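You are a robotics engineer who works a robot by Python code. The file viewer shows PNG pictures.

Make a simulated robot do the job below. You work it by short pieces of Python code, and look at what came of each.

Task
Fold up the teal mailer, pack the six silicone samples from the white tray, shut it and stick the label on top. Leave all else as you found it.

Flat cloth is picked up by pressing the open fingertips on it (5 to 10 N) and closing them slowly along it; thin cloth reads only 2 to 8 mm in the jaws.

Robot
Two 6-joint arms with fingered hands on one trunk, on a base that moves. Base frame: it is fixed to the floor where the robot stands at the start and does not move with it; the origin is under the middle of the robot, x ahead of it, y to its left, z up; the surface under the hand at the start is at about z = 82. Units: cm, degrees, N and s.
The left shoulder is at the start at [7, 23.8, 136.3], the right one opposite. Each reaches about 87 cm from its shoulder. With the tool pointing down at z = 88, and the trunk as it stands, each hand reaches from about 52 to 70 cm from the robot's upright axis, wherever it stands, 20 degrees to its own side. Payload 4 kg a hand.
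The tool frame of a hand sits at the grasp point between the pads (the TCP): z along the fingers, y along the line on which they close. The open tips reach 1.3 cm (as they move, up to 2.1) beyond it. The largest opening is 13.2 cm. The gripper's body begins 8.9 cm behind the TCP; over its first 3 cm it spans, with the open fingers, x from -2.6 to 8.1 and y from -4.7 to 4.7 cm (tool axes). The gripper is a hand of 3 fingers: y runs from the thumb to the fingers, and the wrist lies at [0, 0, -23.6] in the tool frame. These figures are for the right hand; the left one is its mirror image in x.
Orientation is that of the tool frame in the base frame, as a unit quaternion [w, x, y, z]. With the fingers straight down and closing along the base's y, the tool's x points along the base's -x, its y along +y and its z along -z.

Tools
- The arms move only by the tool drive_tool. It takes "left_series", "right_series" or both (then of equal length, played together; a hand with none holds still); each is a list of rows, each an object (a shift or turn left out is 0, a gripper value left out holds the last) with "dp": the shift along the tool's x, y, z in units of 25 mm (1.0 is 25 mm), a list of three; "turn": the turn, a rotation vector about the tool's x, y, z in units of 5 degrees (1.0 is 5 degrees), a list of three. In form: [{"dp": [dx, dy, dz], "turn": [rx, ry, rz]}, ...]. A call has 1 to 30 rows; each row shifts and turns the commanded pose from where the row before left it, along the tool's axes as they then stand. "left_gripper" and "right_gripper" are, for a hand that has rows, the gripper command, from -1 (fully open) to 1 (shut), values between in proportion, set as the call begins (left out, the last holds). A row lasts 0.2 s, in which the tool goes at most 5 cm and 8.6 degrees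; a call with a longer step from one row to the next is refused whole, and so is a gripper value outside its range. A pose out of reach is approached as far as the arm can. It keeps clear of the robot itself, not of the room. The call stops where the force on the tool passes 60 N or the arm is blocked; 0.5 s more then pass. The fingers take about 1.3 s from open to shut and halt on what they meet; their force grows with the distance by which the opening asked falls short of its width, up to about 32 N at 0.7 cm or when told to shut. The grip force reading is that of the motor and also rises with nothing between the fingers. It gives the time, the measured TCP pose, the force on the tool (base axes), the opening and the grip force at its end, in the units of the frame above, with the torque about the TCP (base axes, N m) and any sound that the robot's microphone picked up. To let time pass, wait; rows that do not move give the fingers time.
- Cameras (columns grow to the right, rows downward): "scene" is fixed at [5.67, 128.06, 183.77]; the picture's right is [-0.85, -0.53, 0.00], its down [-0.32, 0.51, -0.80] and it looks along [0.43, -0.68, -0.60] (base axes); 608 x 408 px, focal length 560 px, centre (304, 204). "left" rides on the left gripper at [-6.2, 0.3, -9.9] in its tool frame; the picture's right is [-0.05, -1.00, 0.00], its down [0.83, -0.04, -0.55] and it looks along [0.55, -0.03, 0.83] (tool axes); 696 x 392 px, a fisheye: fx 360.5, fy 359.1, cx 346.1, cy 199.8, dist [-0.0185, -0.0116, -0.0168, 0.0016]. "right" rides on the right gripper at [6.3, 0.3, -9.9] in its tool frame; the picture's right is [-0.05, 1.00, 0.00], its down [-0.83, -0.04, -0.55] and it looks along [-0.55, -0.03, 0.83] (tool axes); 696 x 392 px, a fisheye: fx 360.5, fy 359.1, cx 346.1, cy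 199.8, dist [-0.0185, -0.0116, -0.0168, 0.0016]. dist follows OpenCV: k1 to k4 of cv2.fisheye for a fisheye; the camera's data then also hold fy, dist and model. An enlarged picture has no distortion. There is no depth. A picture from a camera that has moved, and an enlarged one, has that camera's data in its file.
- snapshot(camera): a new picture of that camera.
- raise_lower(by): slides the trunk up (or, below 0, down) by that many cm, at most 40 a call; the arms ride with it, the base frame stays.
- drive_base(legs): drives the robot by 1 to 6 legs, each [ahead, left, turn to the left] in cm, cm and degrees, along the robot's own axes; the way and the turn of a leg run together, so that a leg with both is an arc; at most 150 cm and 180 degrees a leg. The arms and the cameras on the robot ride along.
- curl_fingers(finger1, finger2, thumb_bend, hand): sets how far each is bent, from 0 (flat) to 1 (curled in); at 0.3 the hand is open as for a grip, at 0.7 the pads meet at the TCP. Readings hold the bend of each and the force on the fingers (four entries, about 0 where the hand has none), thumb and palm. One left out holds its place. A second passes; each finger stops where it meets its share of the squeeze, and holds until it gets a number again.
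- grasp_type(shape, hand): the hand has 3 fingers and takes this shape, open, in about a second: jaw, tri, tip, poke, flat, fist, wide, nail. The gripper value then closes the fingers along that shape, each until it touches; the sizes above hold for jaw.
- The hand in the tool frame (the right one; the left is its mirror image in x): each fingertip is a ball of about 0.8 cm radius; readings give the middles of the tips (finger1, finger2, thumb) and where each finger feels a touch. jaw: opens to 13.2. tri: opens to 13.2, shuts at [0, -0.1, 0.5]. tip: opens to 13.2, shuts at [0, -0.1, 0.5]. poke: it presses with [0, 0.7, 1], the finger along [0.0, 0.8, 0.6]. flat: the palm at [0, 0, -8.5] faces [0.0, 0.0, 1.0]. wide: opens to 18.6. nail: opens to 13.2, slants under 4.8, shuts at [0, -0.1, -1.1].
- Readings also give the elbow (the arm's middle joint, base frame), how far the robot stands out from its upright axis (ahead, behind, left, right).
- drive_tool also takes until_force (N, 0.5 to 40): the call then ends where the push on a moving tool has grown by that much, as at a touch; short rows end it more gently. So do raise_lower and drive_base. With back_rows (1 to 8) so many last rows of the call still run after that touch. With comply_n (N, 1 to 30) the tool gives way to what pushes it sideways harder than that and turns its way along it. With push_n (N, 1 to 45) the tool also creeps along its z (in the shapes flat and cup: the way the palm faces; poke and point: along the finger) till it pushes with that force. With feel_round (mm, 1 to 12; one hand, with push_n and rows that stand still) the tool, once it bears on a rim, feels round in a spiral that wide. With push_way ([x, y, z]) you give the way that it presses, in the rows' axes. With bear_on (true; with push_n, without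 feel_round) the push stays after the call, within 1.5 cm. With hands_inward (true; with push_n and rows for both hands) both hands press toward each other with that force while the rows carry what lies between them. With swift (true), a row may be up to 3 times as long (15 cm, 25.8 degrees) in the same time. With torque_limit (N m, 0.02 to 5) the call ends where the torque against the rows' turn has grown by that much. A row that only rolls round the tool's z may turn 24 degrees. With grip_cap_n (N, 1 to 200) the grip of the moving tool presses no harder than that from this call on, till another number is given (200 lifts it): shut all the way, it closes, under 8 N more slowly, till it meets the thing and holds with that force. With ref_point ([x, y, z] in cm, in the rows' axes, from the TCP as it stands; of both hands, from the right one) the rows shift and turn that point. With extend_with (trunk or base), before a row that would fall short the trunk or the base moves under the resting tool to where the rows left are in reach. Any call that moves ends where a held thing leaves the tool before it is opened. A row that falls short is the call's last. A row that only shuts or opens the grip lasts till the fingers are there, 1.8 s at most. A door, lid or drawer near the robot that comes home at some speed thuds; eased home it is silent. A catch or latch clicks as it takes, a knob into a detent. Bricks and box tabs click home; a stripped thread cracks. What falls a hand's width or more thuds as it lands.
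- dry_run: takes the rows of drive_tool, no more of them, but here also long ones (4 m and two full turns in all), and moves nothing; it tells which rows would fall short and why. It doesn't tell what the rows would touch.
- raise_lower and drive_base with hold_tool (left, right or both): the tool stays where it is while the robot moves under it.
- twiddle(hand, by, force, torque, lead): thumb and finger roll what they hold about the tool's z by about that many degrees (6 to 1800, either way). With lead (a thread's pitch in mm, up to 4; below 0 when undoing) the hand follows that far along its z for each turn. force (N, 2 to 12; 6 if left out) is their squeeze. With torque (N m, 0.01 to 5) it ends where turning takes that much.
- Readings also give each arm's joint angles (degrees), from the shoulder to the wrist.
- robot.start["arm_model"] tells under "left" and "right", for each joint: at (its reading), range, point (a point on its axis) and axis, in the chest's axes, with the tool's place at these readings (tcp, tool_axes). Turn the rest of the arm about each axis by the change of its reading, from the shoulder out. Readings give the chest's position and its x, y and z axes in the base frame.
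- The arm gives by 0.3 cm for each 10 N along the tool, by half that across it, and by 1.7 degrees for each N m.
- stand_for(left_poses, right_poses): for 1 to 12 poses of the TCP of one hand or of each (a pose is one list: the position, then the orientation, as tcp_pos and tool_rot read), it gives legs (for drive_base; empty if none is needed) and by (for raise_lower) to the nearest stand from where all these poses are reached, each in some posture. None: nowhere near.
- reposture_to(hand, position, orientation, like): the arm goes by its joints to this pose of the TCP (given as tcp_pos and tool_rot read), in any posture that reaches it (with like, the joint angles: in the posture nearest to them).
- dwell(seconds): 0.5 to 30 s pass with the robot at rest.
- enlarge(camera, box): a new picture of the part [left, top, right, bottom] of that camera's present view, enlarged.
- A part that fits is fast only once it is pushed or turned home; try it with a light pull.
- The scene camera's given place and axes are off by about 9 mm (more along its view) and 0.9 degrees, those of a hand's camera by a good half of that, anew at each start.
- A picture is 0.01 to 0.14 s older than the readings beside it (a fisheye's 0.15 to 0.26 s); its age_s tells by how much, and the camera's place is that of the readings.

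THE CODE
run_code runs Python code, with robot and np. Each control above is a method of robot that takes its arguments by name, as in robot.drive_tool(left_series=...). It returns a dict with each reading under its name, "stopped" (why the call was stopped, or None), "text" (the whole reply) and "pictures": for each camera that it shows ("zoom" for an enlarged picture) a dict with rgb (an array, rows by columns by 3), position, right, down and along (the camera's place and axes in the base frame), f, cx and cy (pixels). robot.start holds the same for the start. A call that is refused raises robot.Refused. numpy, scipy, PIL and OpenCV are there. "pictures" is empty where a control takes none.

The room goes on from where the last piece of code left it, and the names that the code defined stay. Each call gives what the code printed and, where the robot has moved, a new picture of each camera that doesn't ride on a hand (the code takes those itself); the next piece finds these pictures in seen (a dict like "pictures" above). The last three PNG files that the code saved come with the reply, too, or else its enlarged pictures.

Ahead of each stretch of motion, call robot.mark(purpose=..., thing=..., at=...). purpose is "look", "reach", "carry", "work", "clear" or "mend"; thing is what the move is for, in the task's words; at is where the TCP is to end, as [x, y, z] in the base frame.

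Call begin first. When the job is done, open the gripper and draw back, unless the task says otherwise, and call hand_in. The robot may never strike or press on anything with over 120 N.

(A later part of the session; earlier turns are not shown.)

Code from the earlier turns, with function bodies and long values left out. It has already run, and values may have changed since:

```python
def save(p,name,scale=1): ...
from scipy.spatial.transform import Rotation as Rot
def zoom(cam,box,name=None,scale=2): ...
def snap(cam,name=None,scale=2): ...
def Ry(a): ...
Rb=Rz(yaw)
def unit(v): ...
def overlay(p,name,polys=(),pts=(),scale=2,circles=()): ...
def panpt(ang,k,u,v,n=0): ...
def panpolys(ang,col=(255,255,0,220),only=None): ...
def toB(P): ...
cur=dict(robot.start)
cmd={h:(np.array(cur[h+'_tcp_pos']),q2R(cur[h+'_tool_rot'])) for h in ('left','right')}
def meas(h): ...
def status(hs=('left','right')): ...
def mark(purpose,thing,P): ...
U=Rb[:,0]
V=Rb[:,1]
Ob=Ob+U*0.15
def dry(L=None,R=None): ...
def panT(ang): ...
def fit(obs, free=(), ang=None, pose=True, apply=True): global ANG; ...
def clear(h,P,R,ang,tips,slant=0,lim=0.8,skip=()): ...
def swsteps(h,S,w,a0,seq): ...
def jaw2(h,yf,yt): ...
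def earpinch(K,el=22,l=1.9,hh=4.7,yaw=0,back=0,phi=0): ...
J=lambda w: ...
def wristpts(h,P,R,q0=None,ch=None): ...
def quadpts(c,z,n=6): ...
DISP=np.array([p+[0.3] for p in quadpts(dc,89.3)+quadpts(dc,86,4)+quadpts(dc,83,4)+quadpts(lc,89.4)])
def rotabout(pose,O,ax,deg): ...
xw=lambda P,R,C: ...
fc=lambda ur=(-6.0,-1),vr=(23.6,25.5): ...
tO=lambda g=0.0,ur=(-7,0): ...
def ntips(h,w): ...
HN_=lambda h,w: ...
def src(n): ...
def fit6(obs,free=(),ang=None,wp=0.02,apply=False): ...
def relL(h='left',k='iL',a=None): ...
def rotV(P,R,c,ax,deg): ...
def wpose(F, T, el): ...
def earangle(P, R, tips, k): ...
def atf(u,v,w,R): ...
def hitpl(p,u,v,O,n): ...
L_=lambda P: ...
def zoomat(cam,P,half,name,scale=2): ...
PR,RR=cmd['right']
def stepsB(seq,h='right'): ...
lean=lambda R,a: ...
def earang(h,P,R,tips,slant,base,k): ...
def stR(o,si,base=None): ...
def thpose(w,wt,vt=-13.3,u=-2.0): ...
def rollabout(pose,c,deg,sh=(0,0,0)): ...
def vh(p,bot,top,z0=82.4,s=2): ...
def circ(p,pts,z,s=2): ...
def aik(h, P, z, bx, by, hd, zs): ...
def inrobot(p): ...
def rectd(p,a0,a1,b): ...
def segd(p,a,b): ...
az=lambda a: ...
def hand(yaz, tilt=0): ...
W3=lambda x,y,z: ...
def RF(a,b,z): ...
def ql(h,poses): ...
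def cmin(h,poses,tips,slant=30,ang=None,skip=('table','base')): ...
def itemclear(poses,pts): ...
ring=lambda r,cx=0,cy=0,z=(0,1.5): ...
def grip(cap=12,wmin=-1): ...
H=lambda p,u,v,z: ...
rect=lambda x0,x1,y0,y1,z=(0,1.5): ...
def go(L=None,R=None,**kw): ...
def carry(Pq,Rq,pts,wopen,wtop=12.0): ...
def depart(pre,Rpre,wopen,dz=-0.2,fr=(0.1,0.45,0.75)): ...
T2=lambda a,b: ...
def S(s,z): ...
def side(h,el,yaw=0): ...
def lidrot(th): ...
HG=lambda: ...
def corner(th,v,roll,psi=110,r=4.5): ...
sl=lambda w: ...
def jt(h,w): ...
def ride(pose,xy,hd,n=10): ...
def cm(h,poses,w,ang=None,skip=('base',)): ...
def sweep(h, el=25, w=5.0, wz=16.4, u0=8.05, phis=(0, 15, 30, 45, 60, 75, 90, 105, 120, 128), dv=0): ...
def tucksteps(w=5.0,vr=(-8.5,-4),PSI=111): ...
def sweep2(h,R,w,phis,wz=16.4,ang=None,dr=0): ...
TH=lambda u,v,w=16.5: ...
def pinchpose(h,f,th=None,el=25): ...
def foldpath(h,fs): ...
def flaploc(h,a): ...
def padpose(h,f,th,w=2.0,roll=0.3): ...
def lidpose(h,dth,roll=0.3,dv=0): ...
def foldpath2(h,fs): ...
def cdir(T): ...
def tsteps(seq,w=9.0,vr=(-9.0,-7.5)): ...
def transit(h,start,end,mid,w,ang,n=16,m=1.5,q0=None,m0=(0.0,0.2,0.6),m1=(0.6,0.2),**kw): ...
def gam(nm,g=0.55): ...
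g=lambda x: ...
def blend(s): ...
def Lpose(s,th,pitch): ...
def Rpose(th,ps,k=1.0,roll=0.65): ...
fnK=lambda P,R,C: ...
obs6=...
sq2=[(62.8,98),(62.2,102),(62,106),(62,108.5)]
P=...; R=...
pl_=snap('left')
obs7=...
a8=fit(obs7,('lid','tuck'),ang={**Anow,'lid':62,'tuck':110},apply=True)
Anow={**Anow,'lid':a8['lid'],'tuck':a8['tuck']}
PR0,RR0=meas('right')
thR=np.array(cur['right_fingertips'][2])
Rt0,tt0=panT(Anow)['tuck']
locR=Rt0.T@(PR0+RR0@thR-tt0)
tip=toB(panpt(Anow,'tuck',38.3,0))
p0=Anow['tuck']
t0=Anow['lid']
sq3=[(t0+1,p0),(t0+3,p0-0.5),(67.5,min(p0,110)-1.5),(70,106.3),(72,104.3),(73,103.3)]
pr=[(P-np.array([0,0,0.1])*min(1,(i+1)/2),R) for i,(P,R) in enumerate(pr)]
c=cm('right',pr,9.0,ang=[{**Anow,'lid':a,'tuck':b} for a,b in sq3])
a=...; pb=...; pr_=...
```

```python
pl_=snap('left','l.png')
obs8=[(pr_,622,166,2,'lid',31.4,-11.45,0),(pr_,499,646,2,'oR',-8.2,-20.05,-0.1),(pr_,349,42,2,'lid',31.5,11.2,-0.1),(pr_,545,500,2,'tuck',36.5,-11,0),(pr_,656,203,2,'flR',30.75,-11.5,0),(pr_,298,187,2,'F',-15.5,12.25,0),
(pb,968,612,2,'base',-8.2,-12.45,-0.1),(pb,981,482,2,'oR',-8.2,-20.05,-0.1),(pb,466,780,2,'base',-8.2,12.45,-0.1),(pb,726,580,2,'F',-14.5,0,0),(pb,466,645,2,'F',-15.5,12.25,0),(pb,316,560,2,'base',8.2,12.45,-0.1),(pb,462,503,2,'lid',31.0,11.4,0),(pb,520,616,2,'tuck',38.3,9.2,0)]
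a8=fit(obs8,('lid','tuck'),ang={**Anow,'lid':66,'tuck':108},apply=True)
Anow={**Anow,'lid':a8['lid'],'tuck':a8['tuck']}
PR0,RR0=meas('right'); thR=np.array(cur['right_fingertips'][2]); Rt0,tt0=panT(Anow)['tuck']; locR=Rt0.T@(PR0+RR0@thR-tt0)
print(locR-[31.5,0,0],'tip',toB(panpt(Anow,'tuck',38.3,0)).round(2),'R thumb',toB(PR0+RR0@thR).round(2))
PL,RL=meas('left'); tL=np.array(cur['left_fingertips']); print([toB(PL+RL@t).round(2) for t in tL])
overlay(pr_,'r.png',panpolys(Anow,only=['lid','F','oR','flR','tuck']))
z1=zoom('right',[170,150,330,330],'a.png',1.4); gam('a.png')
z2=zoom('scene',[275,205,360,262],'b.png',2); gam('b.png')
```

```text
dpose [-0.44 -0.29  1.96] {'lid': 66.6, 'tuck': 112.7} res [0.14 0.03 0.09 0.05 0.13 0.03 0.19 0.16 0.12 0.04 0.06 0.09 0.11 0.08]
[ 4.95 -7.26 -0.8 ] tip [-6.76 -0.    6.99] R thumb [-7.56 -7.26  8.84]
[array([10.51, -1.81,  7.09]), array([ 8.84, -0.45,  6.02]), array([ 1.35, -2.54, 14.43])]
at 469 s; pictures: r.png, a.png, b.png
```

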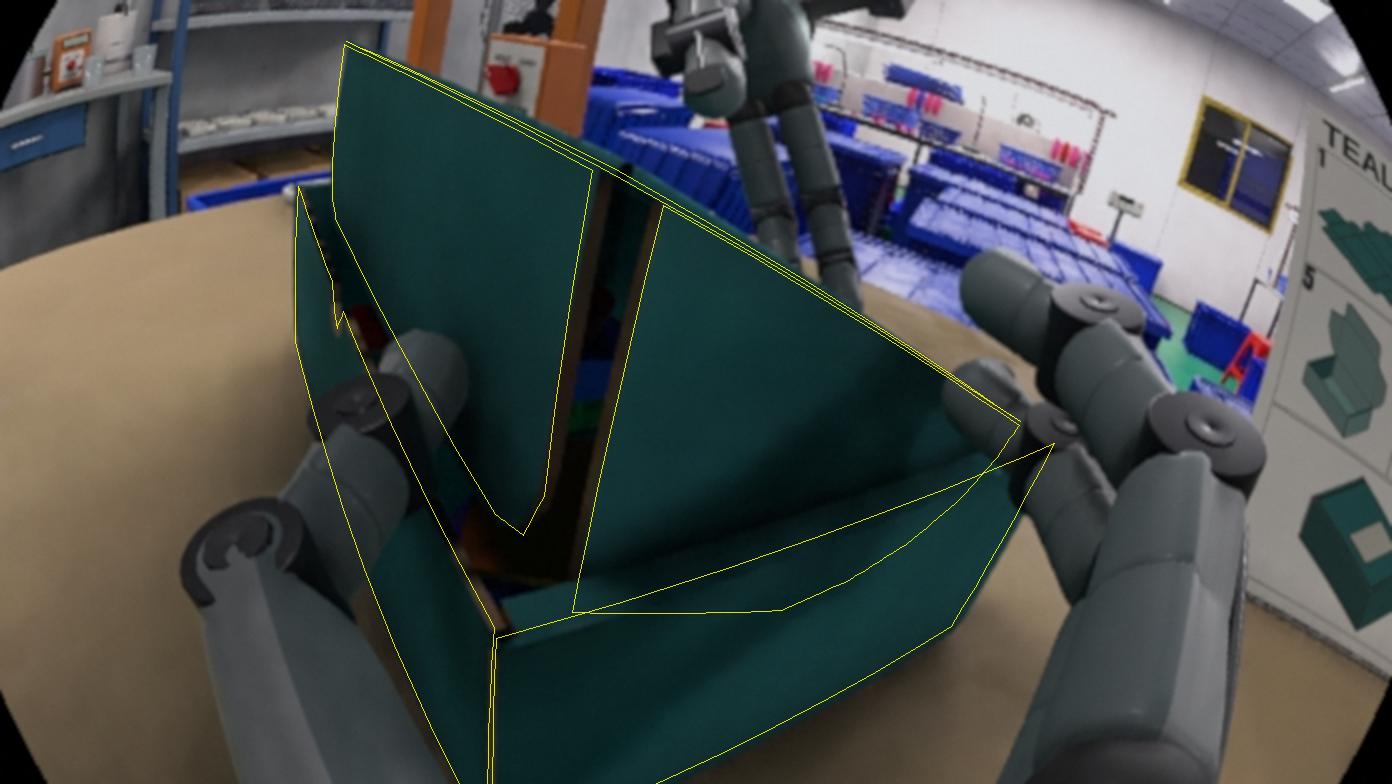

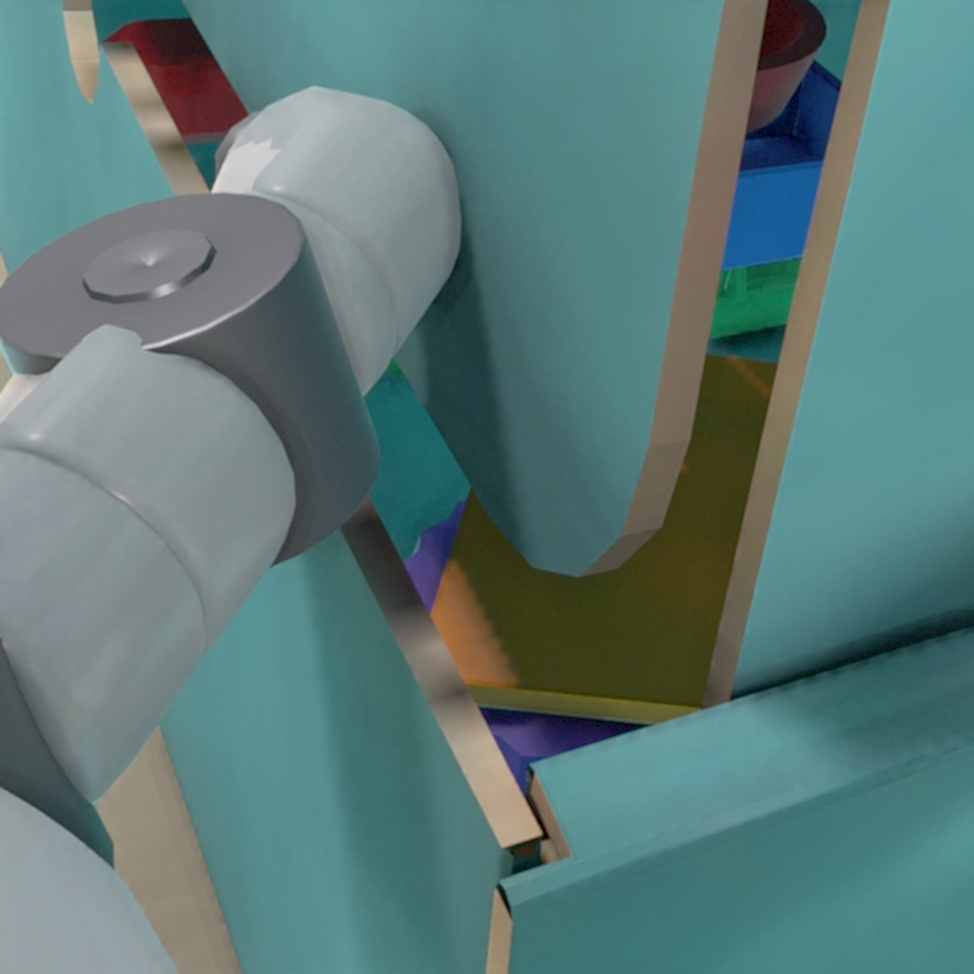

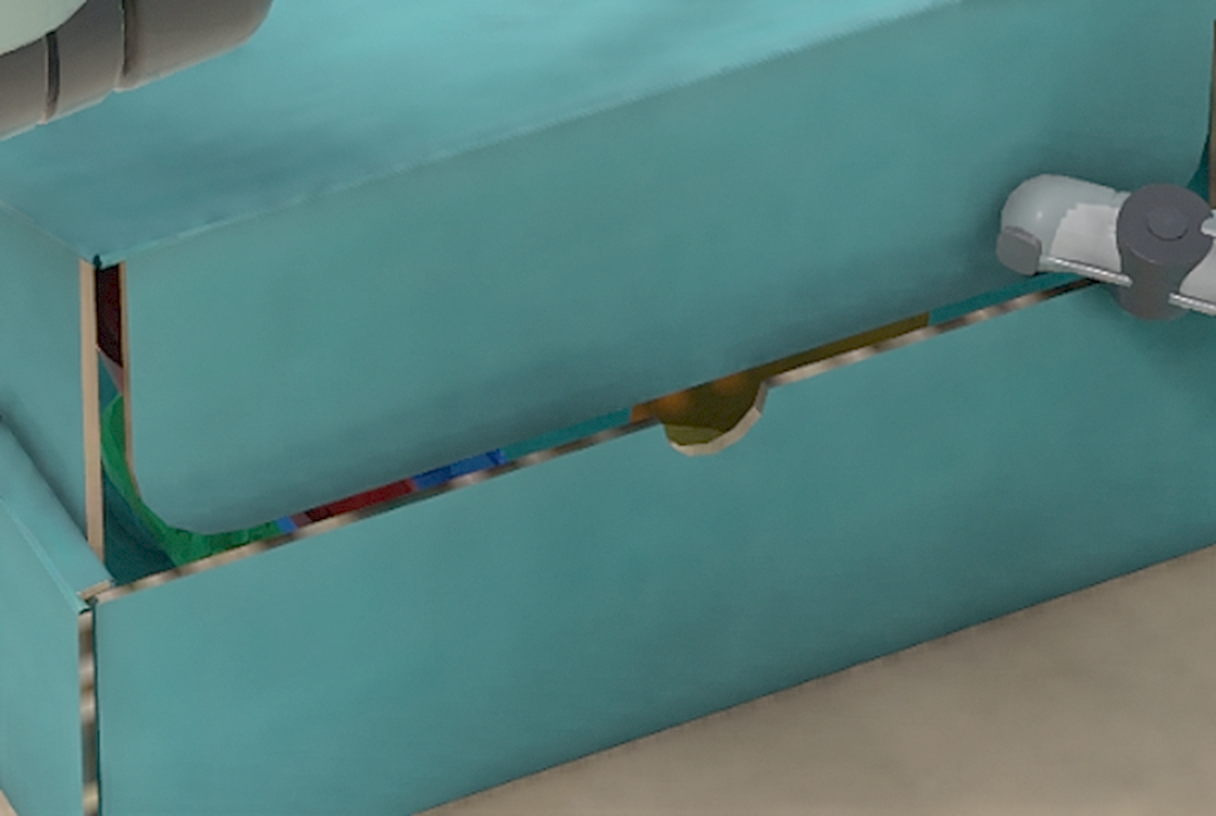

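```python
from scipy.optimize import brentq
PL,RL=meas('left'); tL=np.array(cur['left_fingertips']); offL=cmd['left'][0]-PL; offLR=cmd['left'][1]@RL.T
f2c=PL+RL@tL[1]; u2=toB(f2c)[0]
def Lroll(d):
    R=lidrot(d)@RL; return f2c+np.array([0,0,0.8*np.radians(d)])-R@tL[1],R
def lidloc(th,X): Rl,tl=panT({**Anow,'lid':th})['lid']; return Rl.T@(X-tl)
d0=brentq(lambda d: lidloc(Anow['lid'],Lroll(d)[0]+Lroll(d)[1]@tL[2])[2]+0.825,0,40); loc0=lidloc(Anow['lid'],Lroll(d0)[0]+Lroll(d0)[1]@tL[2]); th0=Anow['lid']
print('touch roll',d0,loc0-[15.65,0,0])
def Lpress(th,gap=0,extra=0):
    Rl,tl=panT({**Anow,'lid':th})['lid']
    def pose(d):
        R=lidrot(d)@RL; X=tl+Rl@(loc0+[0.8*np.radians(d-d0-(th-th0)),0,extra]); return X-R@tL[2],R
    d=brentq(lambda d: toB(pose(d)[0]+pose(d)[1]@tL[1])[0]-u2-gap,-10,48); return pose(d),d
ph1=[Lroll(d0*s) for s in (0.2,0.55,0.85,1.0)]+[Lpress(t,0,e)[0] for t,e in ((68.3,0.15),(70,0.25),(71,0.3))]
ph1=[(P+offL,offLR@R) for P,R in ph1]
ang1=[Anow]*4+[{**Anow,'lid':t} for t in (68.3,70,71)]
ql('left',ph1); cm('left',ph1,9.9,ang=ang1)
for t in (75,80,85,89,91):
    (P,R),d=Lpress(t,0.3); print(t,round(d,1),toB(P).round(1),[toB(P+R@x).round(1) for x in tL[1:]],clear('left',P,R,{**Anow,'lid':t},tL,sl(9.9),1.0,('base',)))
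ql('left',[Lpress(t,0.3)[0] for t in (75,80,85,89,91)])
```

```text
touch roll 15.710724895599638 [ 9.7  -2.54 -0.82]
left q range [  11.  -10.   58.   42. -101.   20.] [ 22.  -8.  74.  46. -95.  30.] max jump [4. 0. 7. 1. 2. 3.] err 0.01 q1 margin -1.9
left clear {'K': (0, 'f2tip', 0.01), 'lid': (6, 'thtip', -0.31)}
75 25.5 [ 4.4 -1.4  9.5] [array([ 9.1, -0.5,  6.6]), array([-1.2, -2.5, 11. ])] {'K': ('f2tip', 0.16), 'lid': ('thtip', -0.08)}
80 28.6 [ 4.2 -1.4  9. ] [array([ 9.1, -0.5,  6.4]), array([-1.5, -2.5, 10.2])] {'K': ('f2tip', 0.15), 'lid': ('thtip', -0.08)}
85 30.8 [ 4.1 -1.4  8.4] [array([ 9.1, -0.5,  6. ]), array([-1.6, -2.5,  9.3])] {'K': ('f2tip', 0.15), 'lid': ('thtip', -0.08)}
89 31.6 [ 4.1 -1.4  7.8] [array([ 9.1, -0.5,  5.4]), array([-1.6, -2.5,  8.7])] {'K': ('f2tip', 0.14), 'lid': ('thtip', -0.08)}
91 31.5 [ 4.1 -1.4  7.4] [array([ 9.1, -0.5,  5.1]), array([-1.6, -2.5,  8.3])] {'K': ('f2tip', 0.13), 'lid': ('thtip', -0.08)}
left q range [  5. -10.  78.  41. -92.   9.] [  8. -10.  80.  41. -87.  16.] max jump [16.  2. 23.  6.  9. 16.] err 0.01 q1 margin -3.4
at 469 s; pictures: none, as the robot has not moved
```

```python
for mix in (1.0,0.7):
    ax=unit(mix*RL[:,2]-(1-mix)*V); kv=-ax@V
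    rotL=lambda d: Rot.from_rotvec(np.radians(d)*ax).as_matrix()@RL
    def Lroll(d):
        R=rotL(d); return f2c+np.cross(np.radians(d)*ax,0.8*U)-R@tL[1],R
    d0=brentq(lambda d: lidloc(th0,Lroll(d)[0]+Lroll(d)[1]@tL[2])[2]+0.825,0,60); loc0=lidloc(th0,Lroll(d0)[0]+Lroll(d0)[1]@tL[2])
    print('mix',mix,'touch roll',d0,loc0-[15.65,0,0])
    def Lpress(th,gap=0,extra=0,d=None):
        Rl,tl=panT({**Anow,'lid':th})['lid']
        def pose(d):
            R=rotL(d); X=tl+Rl@(loc0+[0.8*np.radians(kv*(d-d0)-(th-th0)),0,extra])+0.8*np.radians(d-d0)*np.cross(ax+kv*V,[0,0,1.]); return X-R@tL[2],R
        if d is None: d=brentq(lambda d: toB(pose(d)[0]+pose(d)[1]@tL[1])[0]-u2-gap,0,52)
        return pose(d),d
    ph1=[Lroll(d0*s) for s in (0.17,0.5,0.82,1.0)]+[Lpress(t,0,e)[0] for t,e in ((68.3,0.15),(70,0.25),(71,0.3))]
    ql('left',ph1); cm('left',ph1,9.9,ang=ang1)
    try:
        for t in (75,80,85,91):
            (P,R),d=Lpress(t,0.15); print(t,round(d,1),toB(P).round(1),[toB(P+R@x).round(1) for x in tL],clear('left',P,R,{**Anow,'lid':t},tL,sl(9.9),1.0,('base',)))
        ql('left',[Lpress(t,0.15)[0] for t in (75,80,85,89,91)])
    except Exception as e: print(e)
```

```text
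mix 1.0 touch roll 20.238411930620604 [ 9.89 -0.17 -0.83]
left q range [  22.   -8.   54.   47. -102.    4.] [  24.   -7.   56.   47. -101.   28.] max jump [1. 0. 1. 0. 0. 7.] err 0.01 q1 margin 1.8
left clear {'K': (0, 'f2tip', 0.07), 'lid': (6, 'thtip', -0.4)}
f(a) and f(b) must have different signs
mix 0.7 touch roll 17.767599964364855 [ 9.89 -1.02 -0.83]
left q range [  18.   -8.   55.   46. -101.   10.] [ 24.  -8.  63.  46. -99.  29.] max jump [2. 0. 3. 0. 1. 5.] err 0.01 q1 margin 0.9
left clear {'K': (0, 'f2tip', 0.06), 'lid': (6, 'thtip', -0.41)}
75 26.2 [ 4.3 -1.1  9.3] [array([ 9.8, -2.7,  8. ]), array([ 9. , -1.3,  6.2]), array([-1.4, -1. , 11. ])] {'K': ('f2tip', -0.0), 'lid': ('thtip', -0.07)}
80 29.5 [ 4.1 -1.3  8.7] [array([ 9.7, -3. ,  7.7]), array([ 9. , -1.6,  5.9]), array([-1.6, -1. , 10.2])] {'K': ('f2tip', -0.01), 'lid': ('thtip', -0.07)}
85 31.9 [ 4.  -1.3  8.1] [array([ 9.6, -3.2,  7.3]), array([ 9. , -1.8,  5.5]), array([-1.7, -1. ,  9.4])] {'K': ('f2tip', -0.01), 'lid': ('thtip', -0.07)}
91 32.6 [ 4.  -1.4  7.1] [array([ 9.6, -3.2,  6.4]), array([ 9. , -1.9,  4.6]), array([-1.8, -1. ,  8.3])] {'K': ('f2tip', -0.03), 'lid': ('thtip', -0.07)}
left q range [ 16.  -8.  60.  45. -98.  -2.] [ 17.  -8.  64.  45. -94.   7.] max jump [ 7.  0.  9.  1.  3. 25.] err 0.0 q1 margin 0.4
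at 469 s; pictures: none, as the robot has not moved
```

```python
ax=unit(0.82*RL[:,2]-0.18*V); kv=-ax@V
d0=brentq(lambda d: lidloc(th0,Lroll(d)[0]+Lroll(d)[1]@tL[2])[2]+0.825,0,60); loc0=lidloc(th0,Lroll(d0)[0]+Lroll(d0)[1]@tL[2])
ph1=[Lroll(d0*s) for s in (0.17,0.5,0.82,1.0)]+[Lpress(t,0,e)[0] for t,e in ((68.3,0.15),(70,0.25),(70.8,0.3))]
ph1=[(P+offL,offLR@R) for P,R in ph1]
ql('left',ph1); assert dry(L=ph1)
mark('work','mailer lid',ph1[-1][0])
r=go(L=ph1); status(['right'])
a={**Anow,'lid':70.8,'tuck':110}
pr_=snap('right'); overlay(pr_,'r.png',panpolys(a,only=['lid','F','oR','flR','tuck']))
pb=zoom('scene',[225,140,385,275]); overlay(pb,'s.png',panpolys(a,only=['lid','F','oR','oL','flL','tuck']))
```

```text
left q range [  19.   -8.   55.   46. -101.    8.] [  24.   -8.   60.   47. -100.   29.] max jump [2. 0. 2. 0. 0. 6.] err 0.01 q1 margin 1.4
t 470.4 stopped: None
left B [ 4.18 -0.93  9.63] err [-0.08 -0.02  0.21] 0.61 F [ 4.97 -0.56  5.7 ] w 10.01 ff [0.1, 0.6, 0.0, 0.1, 6.4, 0.0] q [  18.8   -7.8   60.9   46.7 -100.3    9. ]
   | left_touch: [-, [1.45, 5.01, 0.81], [0.47, -6.49, 1.3]] | right_touch: [-, -, [-0.16, -5.13, 0.82]] | left joints allow a turn about the tool's z of: [180.0, -160.0]
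t 470.4 stopped: None
right B [ -3.7  -10.57  10.06] err [ 0.03  0.07 -0.19] 0.27 F [-4.17 -0.59 -2.  ] w 9.1 ff [0.1, 0.1, 0.0, 0.0, 4.0, 0.1] q [-22.7   8.5  75.5 124.5 -67.7 -59.1]
   | left_touch: [-, [1.45, 5.01, 0.81], [0.47, -6.49, 1.3]] | right_touch: [-, -, [-0.16, -5.13, 0.82]] | left joints allow a turn about the tool's z of: [180.0, -160.0]
at 470 s; pictures: scene, r.png, s.png
```

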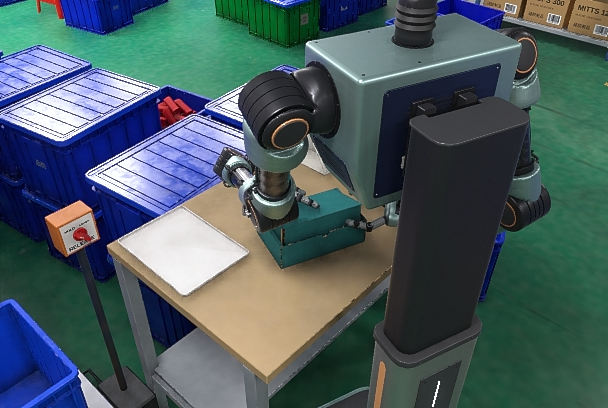

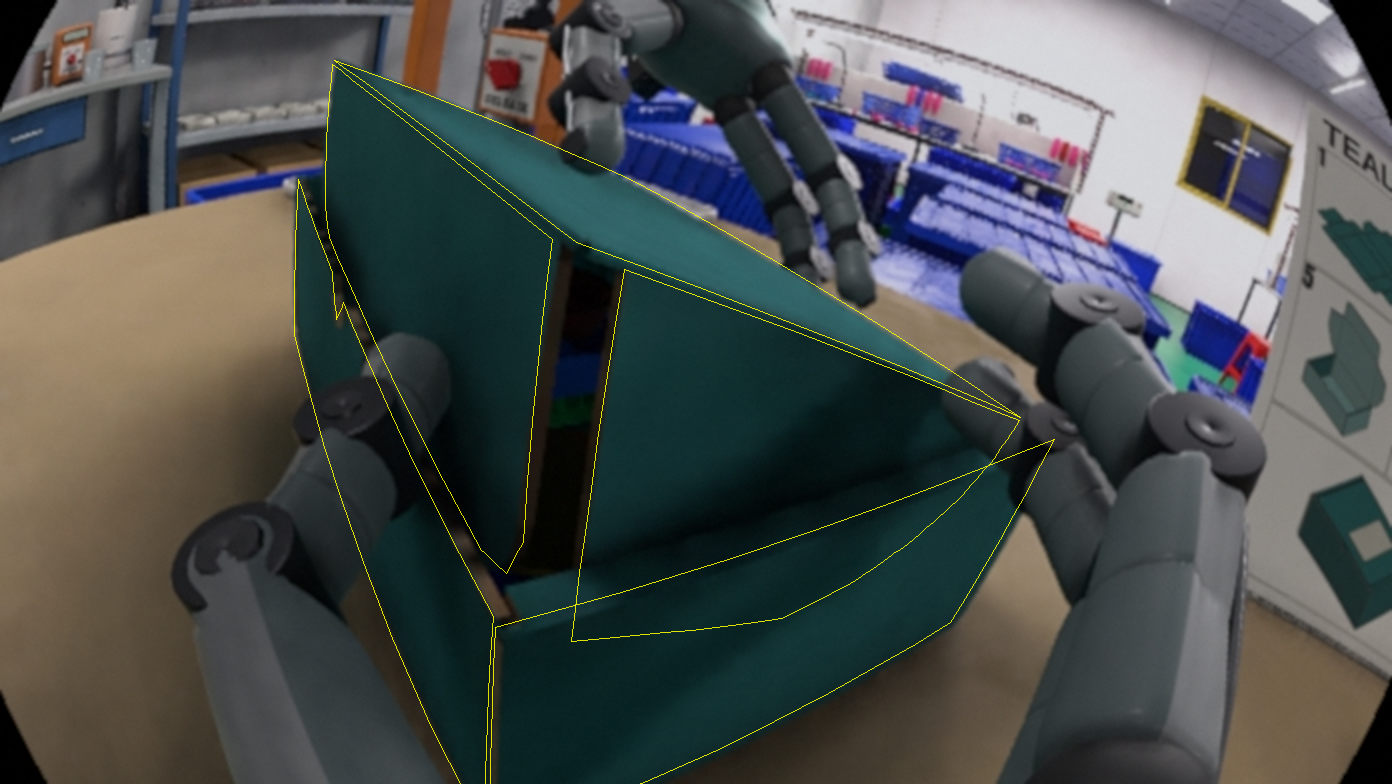

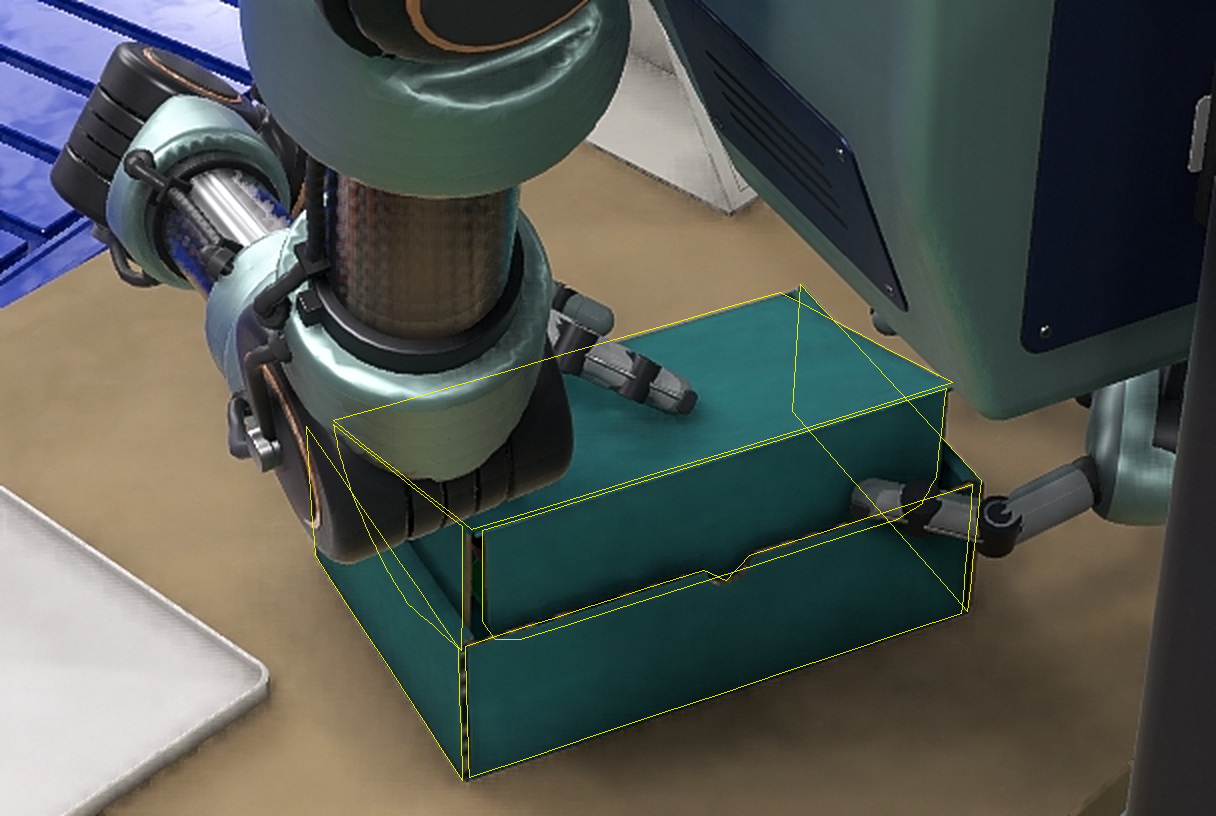

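```python
z1=zoom('right',[600,40,696,350],'a.png',1.4); gam('a.png')
for k in ('zd','zD'):
    save(globals()[k],k+'.png',1.6)
print(DISP)
```

```text
[[ 52.6  -19.1   89.3    0.3 ]
 [ 54.78 -19.48  89.3    0.3 ]
 [ 56.96 -19.86  89.3    0.3 ]
 [ 59.14 -20.24  89.3    0.3 ]
 [ 61.32 -20.62  89.3    0.3 ]
 [ 63.5  -21.    89.3    0.3 ]
 [ 52.18 -21.44  89.3    0.3 ]
 [ 54.36 -21.82  89.3    0.3 ]
 [ 56.54 -22.2   89.3    0.3 ]
 [ 58.72 -22.58  89.3    0.3 ]
 [ 60.9  -22.96  89.3    0.3 ]
 [ 63.08 -23.34  89.3    0.3 ]
 [ 51.76 -23.78  89.3    0.3 ]
 [ 53.94 -24.16  89.3    0.3 ]
 [ 56.12 -24.54  89.3    0.3 ]
 [ 58.3  -24.92  89.3    0.3 ]
 [ 60.48 -25.3   89.3    0.3 ]
 [ 62.66 -25.68  89.3    0.3 ]
 [ 51.34 -26.12  89.3    0.3 ]
 [ 53.52 -26.5   89.3    0.3 ]
 [ 55.7  -26.88  89.3    0.3 ]
 [ 57.88 -27.26  89.3    0.3 ]
 [ 60.06 -27.64  89.3    0.3 ]
 [ 62.24 -28.02  89.3    0.3 ]
 [ 50.92 -28.46  89.3    0.3 ]
 [ 53.1  -28.84  89.3    0.3 ]
 [ 55.28 -29.22  89.3    0.3 ]
 [ 57.46 -29.6   89.3    0.3 ]
 [ 59.64 -29.98  89.3    0.3 ]
 [ 61.82 -30.36  89.3    0.3 ]
 [ 50.5  -30.8   89.3    0.3 ]
 [ 52.68 -31.18  89.3    0.3 ]
 [ 54.86 -31.56  89.3    0.3 ]
 [ 57.04 -31.94  89.3    0.3 ]
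 [ 59.22 -32.32  89.3    0.3 ]
 [ 61.4  -32.7   89.3    0.3 ]
 [ 52.6  -19.1   86.     0.3 ]
 [ 56.23 -19.73  86.     0.3 ]
 [ 59.87 -20.37  86.     0.3 ]
 [ 63.5  -21.    86.     0.3 ]
 [ 51.9  -23.    86.     0.3 ]
 [ 55.53 -23.63  86.     0.3 ]
 [ 59.17 -24.27  86.     0.3 ]
 [ 62.8  -24.9   86.     0.3 ]
 [ 51.2  -26.9   86.     0.3 ]
 [ 54.83 -27.53  86.     0.3 ]
 [ 58.47 -28.17  86.     0.3 ]
 [ 62.1  -28.8   86.     0.3 ]
 [ 50.5  -30.8   86.     0.3 ]
 [ 54.13 -31.43  86.     0.3 ]
 [ 57.77 -32.07  86.     0.3 ]
 [ 61.4  -32.7   86.     0.3 ]
 [ 52.6  -19.1   83.     0.3 ]
 [ 56.23 -19.73  83.     0.3 ]
 [ 59.87 -20.37  83.     0.3 ]
 [ 63.5  -21.    83.     0.3 ]
 [ 51.9  -23.    83.     0.3 ]
 [ 55.53 -23.63  83.     0.3 ]
 [ 59.17 -24.27  83.     0.3 ]
 [ 62.8  -24.9   83.     0.3 ]
 [ 51.2  -26.9   83.     0.3 ]
 [ 54.83 -27.53  83.     0.3 ]
 [ 58.47 -28.17  83.     0.3 ]
 [ 62.1  -28.8   83.     0.3 ]
 [ 50.5  -30.8   83.     0.3 ]
 [ 54.13 -31.43  83.     0.3 ]
 [ 57.77 -32.07  83.     0.3 ]
 [ 61.4  -32.7   83.     0.3 ]
 [ 60.2  -22.7   89.4    0.3 ]
 [ 57.92 -22.24  89.4    0.3 ]
 [ 55.64 -21.78  89.4    0.3 ]
 [ 53.36 -21.32  89.4    0.3 ]
 [ 51.08 -20.86  89.4    0.3 ]
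 [ 48.8  -20.4   89.4    0.3 ]
 [ 59.94 -24.22  89.4    0.3 ]
 [ 57.66 -23.76  89.4    0.3 ]
 [ 55.38 -23.3   89.4    0.3 ]
 [ 53.1  -22.83  89.4    0.3 ]
 [ 50.82 -22.37  89.4    0.3 ]
 [ 48.54 -21.91  89.4    0.3 ]
 [ 59.68 -25.74  89.4    0.3 ]
 [ 57.4  -25.28  89.4    0.3 ]
 [ 55.12 -24.81  89.4    0.3 ]
 [ 52.84 -24.35  89.4    0.3 ]
 [ 50.56 -23.88  89.4    0.3 ]
 [ 48.28 -23.42  89.4    0.3 ]
 [ 59.42 -27.26  89.4    0.3 ]
 [ 57.14 -26.79  89.4    0.3 ]
 [ 54.86 -26.33  89.4    0.3 ]
 [ 52.58 -25.86  89.4    0.3 ]
 [ 50.3  -25.4   89.4    0.3 ]
 [ 48.02 -24.93  89.4    0.3 ]
 [ 59.16 -28.78  89.4    0.3 ]
 [ 56.88 -28.31  89.4    0.3 ]
 [ 54.6  -27.84  89.4    0.3 ]
 [ 52.32 -27.38  89.4    0.3 ]
 [ 50.04 -26.91  89.4    0.3 ]
 [ 47.76 -26.44  89.4    0.3 ]
 [ 58.9  -30.3   89.4    0.3 ]
 [ 56.62 -29.83  89.4    0.3 ]
 [ 54.34 -29.36  89.4    0.3 ]
 [ 52.06 -28.89  89.4    0.3 ]
 [ 49.78 -28.42  89.4    0.3 ]
 [ 47.5  -27.95  89.4    0.3 ]]
at 470 s; pictures: a.png, zd.png, zD.png
```

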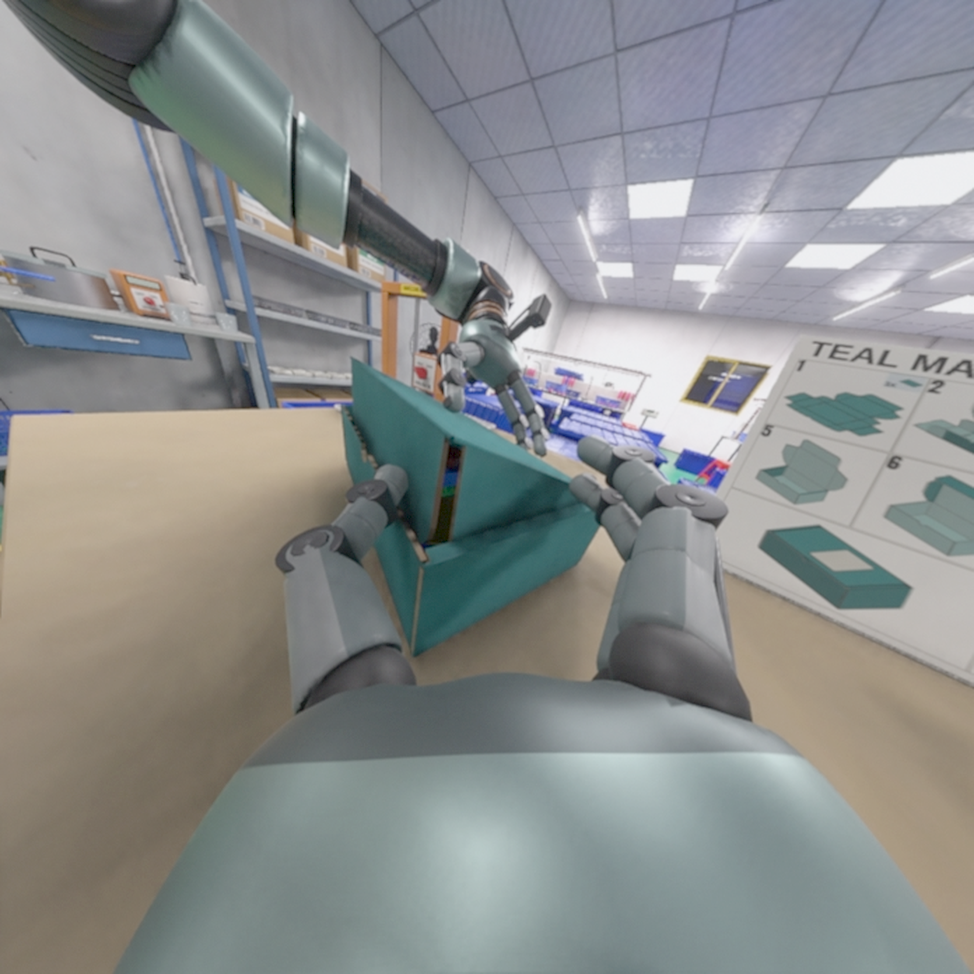

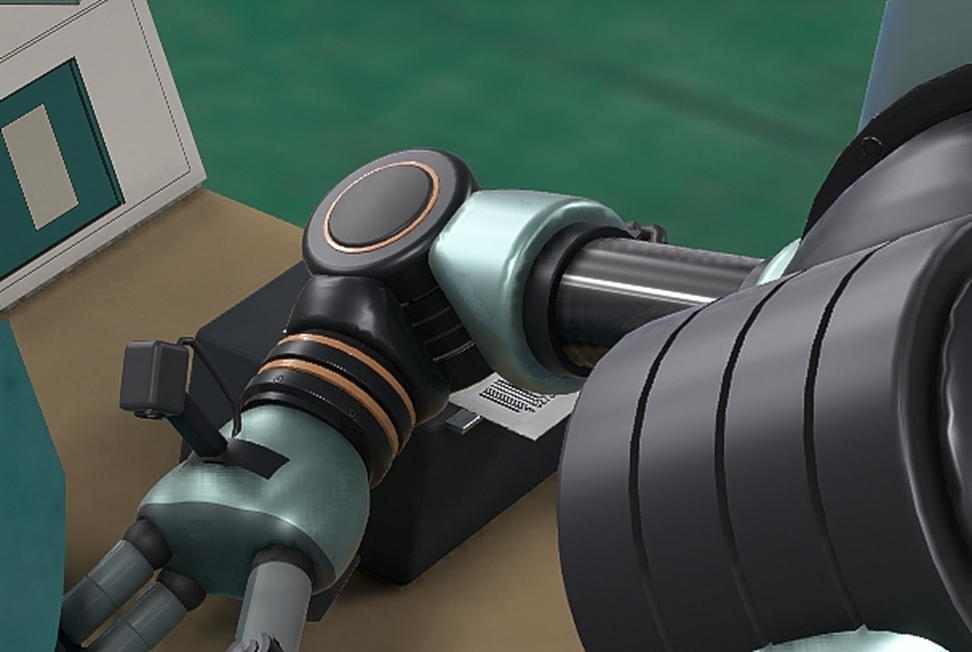

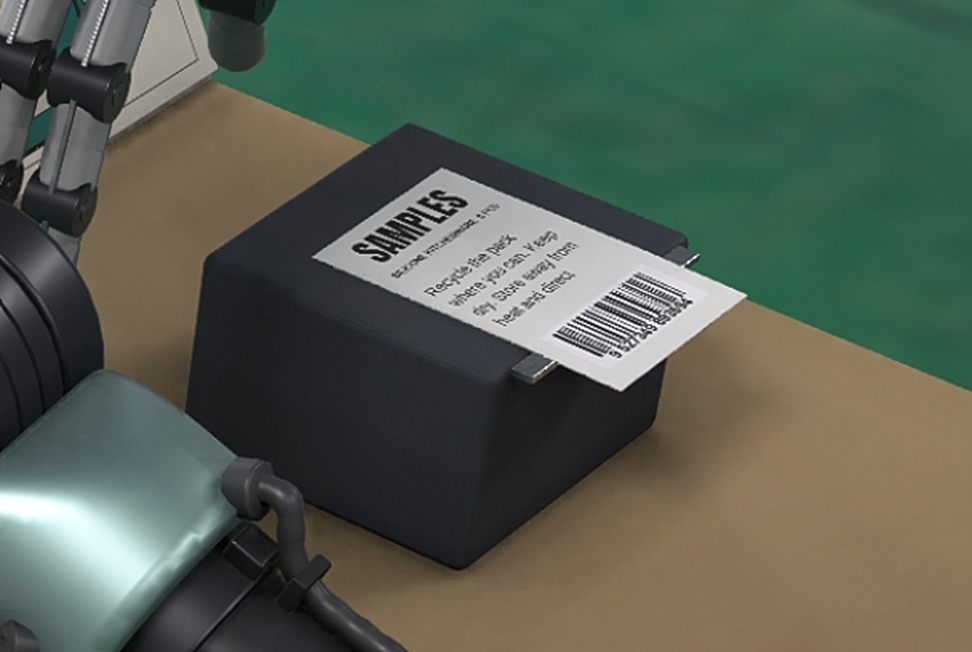

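View /workdir/runs/start0/card.png

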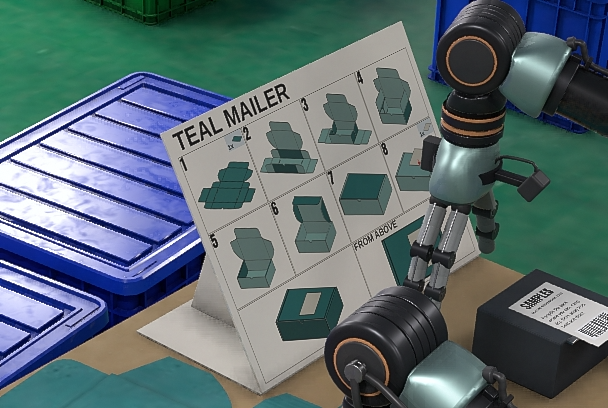

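```python
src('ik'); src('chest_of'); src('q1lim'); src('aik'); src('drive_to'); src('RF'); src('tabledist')
print(Ob,np.degrees(np.arctan2(U[1],U[0])),cur['chest position'],cur['robot x, y, heading'])
```

```text
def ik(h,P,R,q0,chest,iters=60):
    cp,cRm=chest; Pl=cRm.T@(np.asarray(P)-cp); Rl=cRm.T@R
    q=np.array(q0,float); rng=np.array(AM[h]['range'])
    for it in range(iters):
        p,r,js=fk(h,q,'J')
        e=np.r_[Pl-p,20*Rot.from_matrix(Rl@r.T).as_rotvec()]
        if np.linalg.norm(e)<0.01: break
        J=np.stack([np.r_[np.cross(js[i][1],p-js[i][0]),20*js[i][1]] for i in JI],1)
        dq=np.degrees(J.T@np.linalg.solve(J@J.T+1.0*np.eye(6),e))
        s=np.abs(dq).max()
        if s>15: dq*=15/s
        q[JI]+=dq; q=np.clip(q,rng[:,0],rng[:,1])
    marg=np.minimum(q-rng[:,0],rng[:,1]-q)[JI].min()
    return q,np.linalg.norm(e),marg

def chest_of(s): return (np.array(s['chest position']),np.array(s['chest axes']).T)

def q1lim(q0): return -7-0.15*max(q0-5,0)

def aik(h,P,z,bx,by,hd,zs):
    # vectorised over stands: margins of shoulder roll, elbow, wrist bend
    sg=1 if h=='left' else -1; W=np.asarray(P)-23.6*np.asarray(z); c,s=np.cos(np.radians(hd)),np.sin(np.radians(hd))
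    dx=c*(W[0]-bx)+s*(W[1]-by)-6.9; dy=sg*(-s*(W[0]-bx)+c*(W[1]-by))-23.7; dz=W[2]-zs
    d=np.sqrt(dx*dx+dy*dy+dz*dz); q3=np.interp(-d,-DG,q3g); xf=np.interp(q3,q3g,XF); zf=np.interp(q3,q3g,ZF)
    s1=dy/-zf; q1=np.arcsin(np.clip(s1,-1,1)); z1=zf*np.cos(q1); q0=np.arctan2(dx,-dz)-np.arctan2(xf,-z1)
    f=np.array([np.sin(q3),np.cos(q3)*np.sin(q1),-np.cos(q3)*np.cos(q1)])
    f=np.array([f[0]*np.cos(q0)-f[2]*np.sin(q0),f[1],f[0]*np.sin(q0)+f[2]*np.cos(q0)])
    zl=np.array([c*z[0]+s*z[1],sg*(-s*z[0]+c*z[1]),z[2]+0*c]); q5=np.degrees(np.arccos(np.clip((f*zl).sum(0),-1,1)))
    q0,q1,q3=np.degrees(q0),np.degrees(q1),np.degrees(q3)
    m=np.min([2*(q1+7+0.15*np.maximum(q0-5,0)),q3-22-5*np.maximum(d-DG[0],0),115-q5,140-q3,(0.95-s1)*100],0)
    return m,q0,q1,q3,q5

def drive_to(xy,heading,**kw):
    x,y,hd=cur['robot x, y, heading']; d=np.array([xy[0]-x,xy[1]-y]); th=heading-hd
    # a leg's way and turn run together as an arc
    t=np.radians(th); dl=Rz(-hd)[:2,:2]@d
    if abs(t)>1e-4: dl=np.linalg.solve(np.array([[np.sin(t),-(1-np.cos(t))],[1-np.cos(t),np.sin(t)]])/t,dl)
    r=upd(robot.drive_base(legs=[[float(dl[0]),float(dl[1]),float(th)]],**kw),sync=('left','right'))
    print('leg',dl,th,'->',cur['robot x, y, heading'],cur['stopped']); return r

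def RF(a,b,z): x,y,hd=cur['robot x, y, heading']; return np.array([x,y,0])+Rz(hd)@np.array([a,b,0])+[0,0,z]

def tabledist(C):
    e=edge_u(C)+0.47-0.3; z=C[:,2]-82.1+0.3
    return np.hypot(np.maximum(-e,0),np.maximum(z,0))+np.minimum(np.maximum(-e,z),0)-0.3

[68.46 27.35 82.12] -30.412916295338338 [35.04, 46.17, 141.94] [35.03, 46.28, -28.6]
at 470 s; pictures: none, as the robot has not moved
```

```python
ths=[71,71.8,74,77.5,81,84.5,87.5,89.3,90.2]
ph2=[Lpress(t,min(0.35,0.06*(t-70.8)),0.3+0.01*(t-71))[0] for t in ths]; ph2=[(P+offL,offLR@R) for P,R in ph2]
PR,RR=cmd['right']
pr=[(PR+Rb@np.array(d),RR) for d in ((-0.45,-0.05,0.05),(-0.95,-0.2,0.15),(-1.35,-0.55,0.35),(-1.7,-1.0,0.6),(-2.0,-1.5,0.85),(-2.3,-2.0,1.1),(-2.55,-2.45,1.35),(-2.7,-2.75,1.5),(-2.75,-2.85,1.55))]
ql('left',ph2); ql('right',pr); cm('right',pr[1:],9.0,ang=[{**Anow,'lid':t,'tuck':min(112,174-t+ (t-71)*0.3)} for t in ths[1:]])
assert dry(L=ph2,R=pr)
mark('work','mailer lid',ph2[-1][0])
r=go(L=ph2,R=pr,until_force=22)
a={**Anow,'lid':89,'tuck':90}
pr_=snap('right'); pr_=snap('right','r.png'); pl_=snap('left','l.png')
pb=zoom('scene',[225,140,385,275],'s.png')
```

```text
Traceback (most recent call last):
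  File "code371", line 3, in <module>
    ph2=[Lpress(t,min(0.35,0.06*(t-70.8)),0.3+0.01*(t-71))[0] for t in ths]; ph2=[(P+offL,offLR@R) for P,R in ph2]
         ~~~~~~^^^^^^^^^^^^^^^^^^^^^^^^^^^^^^^^^^^^^^^^^^^
  File "code367", line 13, in Lpress
    if d is None: d=brentq(lambda d: toB(pose(d)[0]+pose(d)[1]@tL[1])[0]-u2-gap,0,52)
                    ~~~~~~^^^^^^^^^^^^^^^^^^^^^^^^^^^^^^^^^^^^^^^^^^^^^^^^^^^^^^^^^^^
ValueError: f(a) and f(b) must have different signs
at 470 s; pictures: none, as the robot has not moved
```

```python
dn_=Lpress(70.8,0,0.3)[1]; print(dn_)
for t in (74,80,85,90.2):
    print(t,[ (d,round(toB(Lpress(t,0,0.4,d)[0][0]+Lpress(t,0,0.4,d)[0][1]@tL[1])[0]-u2,2)) for d in (24,28,32,36,40,44)])
```

```text
23.47927319974165
74 [(24, np.float64(-0.14)), (28, np.float64(0.09)), (32, np.float64(0.27)), (36, np.float64(0.4)), (40, np.float64(0.48)), (44, np.float64(0.5))]
80 [(24, np.float64(-0.33)), (28, np.float64(-0.1)), (32, np.float64(0.08)), (36, np.float64(0.21)), (40, np.float64(0.29)), (44, np.float64(0.31))]
85 [(24, np.float64(-0.4)), (28, np.float64(-0.17)), (32, np.float64(0.01)), (36, np.float64(0.14)), (40, np.float64(0.21)), (44, np.float64(0.23))]
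90.2 [(24, np.float64(-0.39)), (28, np.float64(-0.17)), (32, np.float64(0.01)), (36, np.float64(0.14)), (40, np.float64(0.22)), (44, np.float64(0.24))]
at 470 s; pictures: none, as the robot has not moved
```

```python
ds=[24,25.5,28,30.5,33,35,36,36.5,36.5]
ph2=[Lpress(t,0,0.3+0.01*(t-71),d)[0] for t,d in zip(ths,ds)]; ph2=[(P+offL,offLR@R) for P,R in ph2]
PR,RR=cmd['right']
pr=[(PR+Rb@np.array(d),RR) for d in ((-0.45,-0.05,0.05),(-0.95,-0.2,0.15),(-1.35,-0.55,0.35),(-1.7,-1.0,0.6),(-2.0,-1.5,0.85),(-2.3,-2.0,1.1),(-2.55,-2.45,1.35),(-2.7,-2.75,1.5),(-2.75,-2.85,1.55))]
angs=[{**Anow,'lid':t,'tuck':min(112,174-t+(t-71)*0.3)} for t in ths]
ql('left',ph2); ql('right',pr); cm('right',pr[1:],9.0,ang=angs[1:]); cm('left',ph2,10,ang=angs)
assert dry(L=ph2,R=pr)
mark('work','mailer lid',ph2[-1][0])
r=go(L=ph2,R=pr,until_force=22)
pr_=snap('right'); pr_=snap('right','r.png'); pl_=snap('left','l.png')
pb=zoom('scene',[225,140,385,275],'s.png')
```

```text
left q range [  18.   -8.   56.   46. -100.   -7.] [ 19.  -8.  60.  46. -95.   8.] max jump [0. 0. 1. 0. 1. 3.] err 0.01 q1 margin 0.9
right q range [-28.   9.  76. 125. -68. -59.] [-23.  13.  82. 129. -67. -59.] max jump [1. 1. 1. 1. 0. 0.] err 0.01 q1 margin 15.7
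right clear {'F': (0, 'thtip', 0.61), 'lid': (0, 'f2tip', 1.18), 'tuck': (0, 'thtip', 0.25), 'flR': (0, 'f2tip', 1.1)}
left clear {'K': (0, 'f2tip', 0.13), 'lid': (8, 'thtip', -0.49), 'flL': (8, 'box', 1.53), 'sL': (8, 'box', 1.4), 'iL': (8, 'box', 1.46), 'oL': (8, 'box', 1.81)}
t 473.4 stopped: None
left B [ 3.79 -1.58  7.15] err [-0.14 -0.05  0.06] 0.38 F [-0.47 -0.39  3.9 ] w 10.08 ff [0.1, 0.2, 0.1, 0.1, 3.9, 0.0] q [ 18.   -8.   57.4  46.2 -95.8  -7.2]
right B [ -6.36 -13.39  11.58] err [ 0.13  0.09 -0.22] 0.51 F [ 0.03  0.94 -0.1 ] w 8.95 ff [0.1, 0.0, 0.0, 0.0, 0.0, 0.1] q [-28.4  12.9  81.1 129.6 -67.7 -59.3]
   | left_touch: [-, -, [0.55, -6.16, 1.02]] | left joints allow a turn about the tool's z of: [160.0, -180.0] | right joints allow a turn about the tool's z of: [230.0, -110.0]
at 473 s; pictures: scene, r.png, l.png, s.png
```

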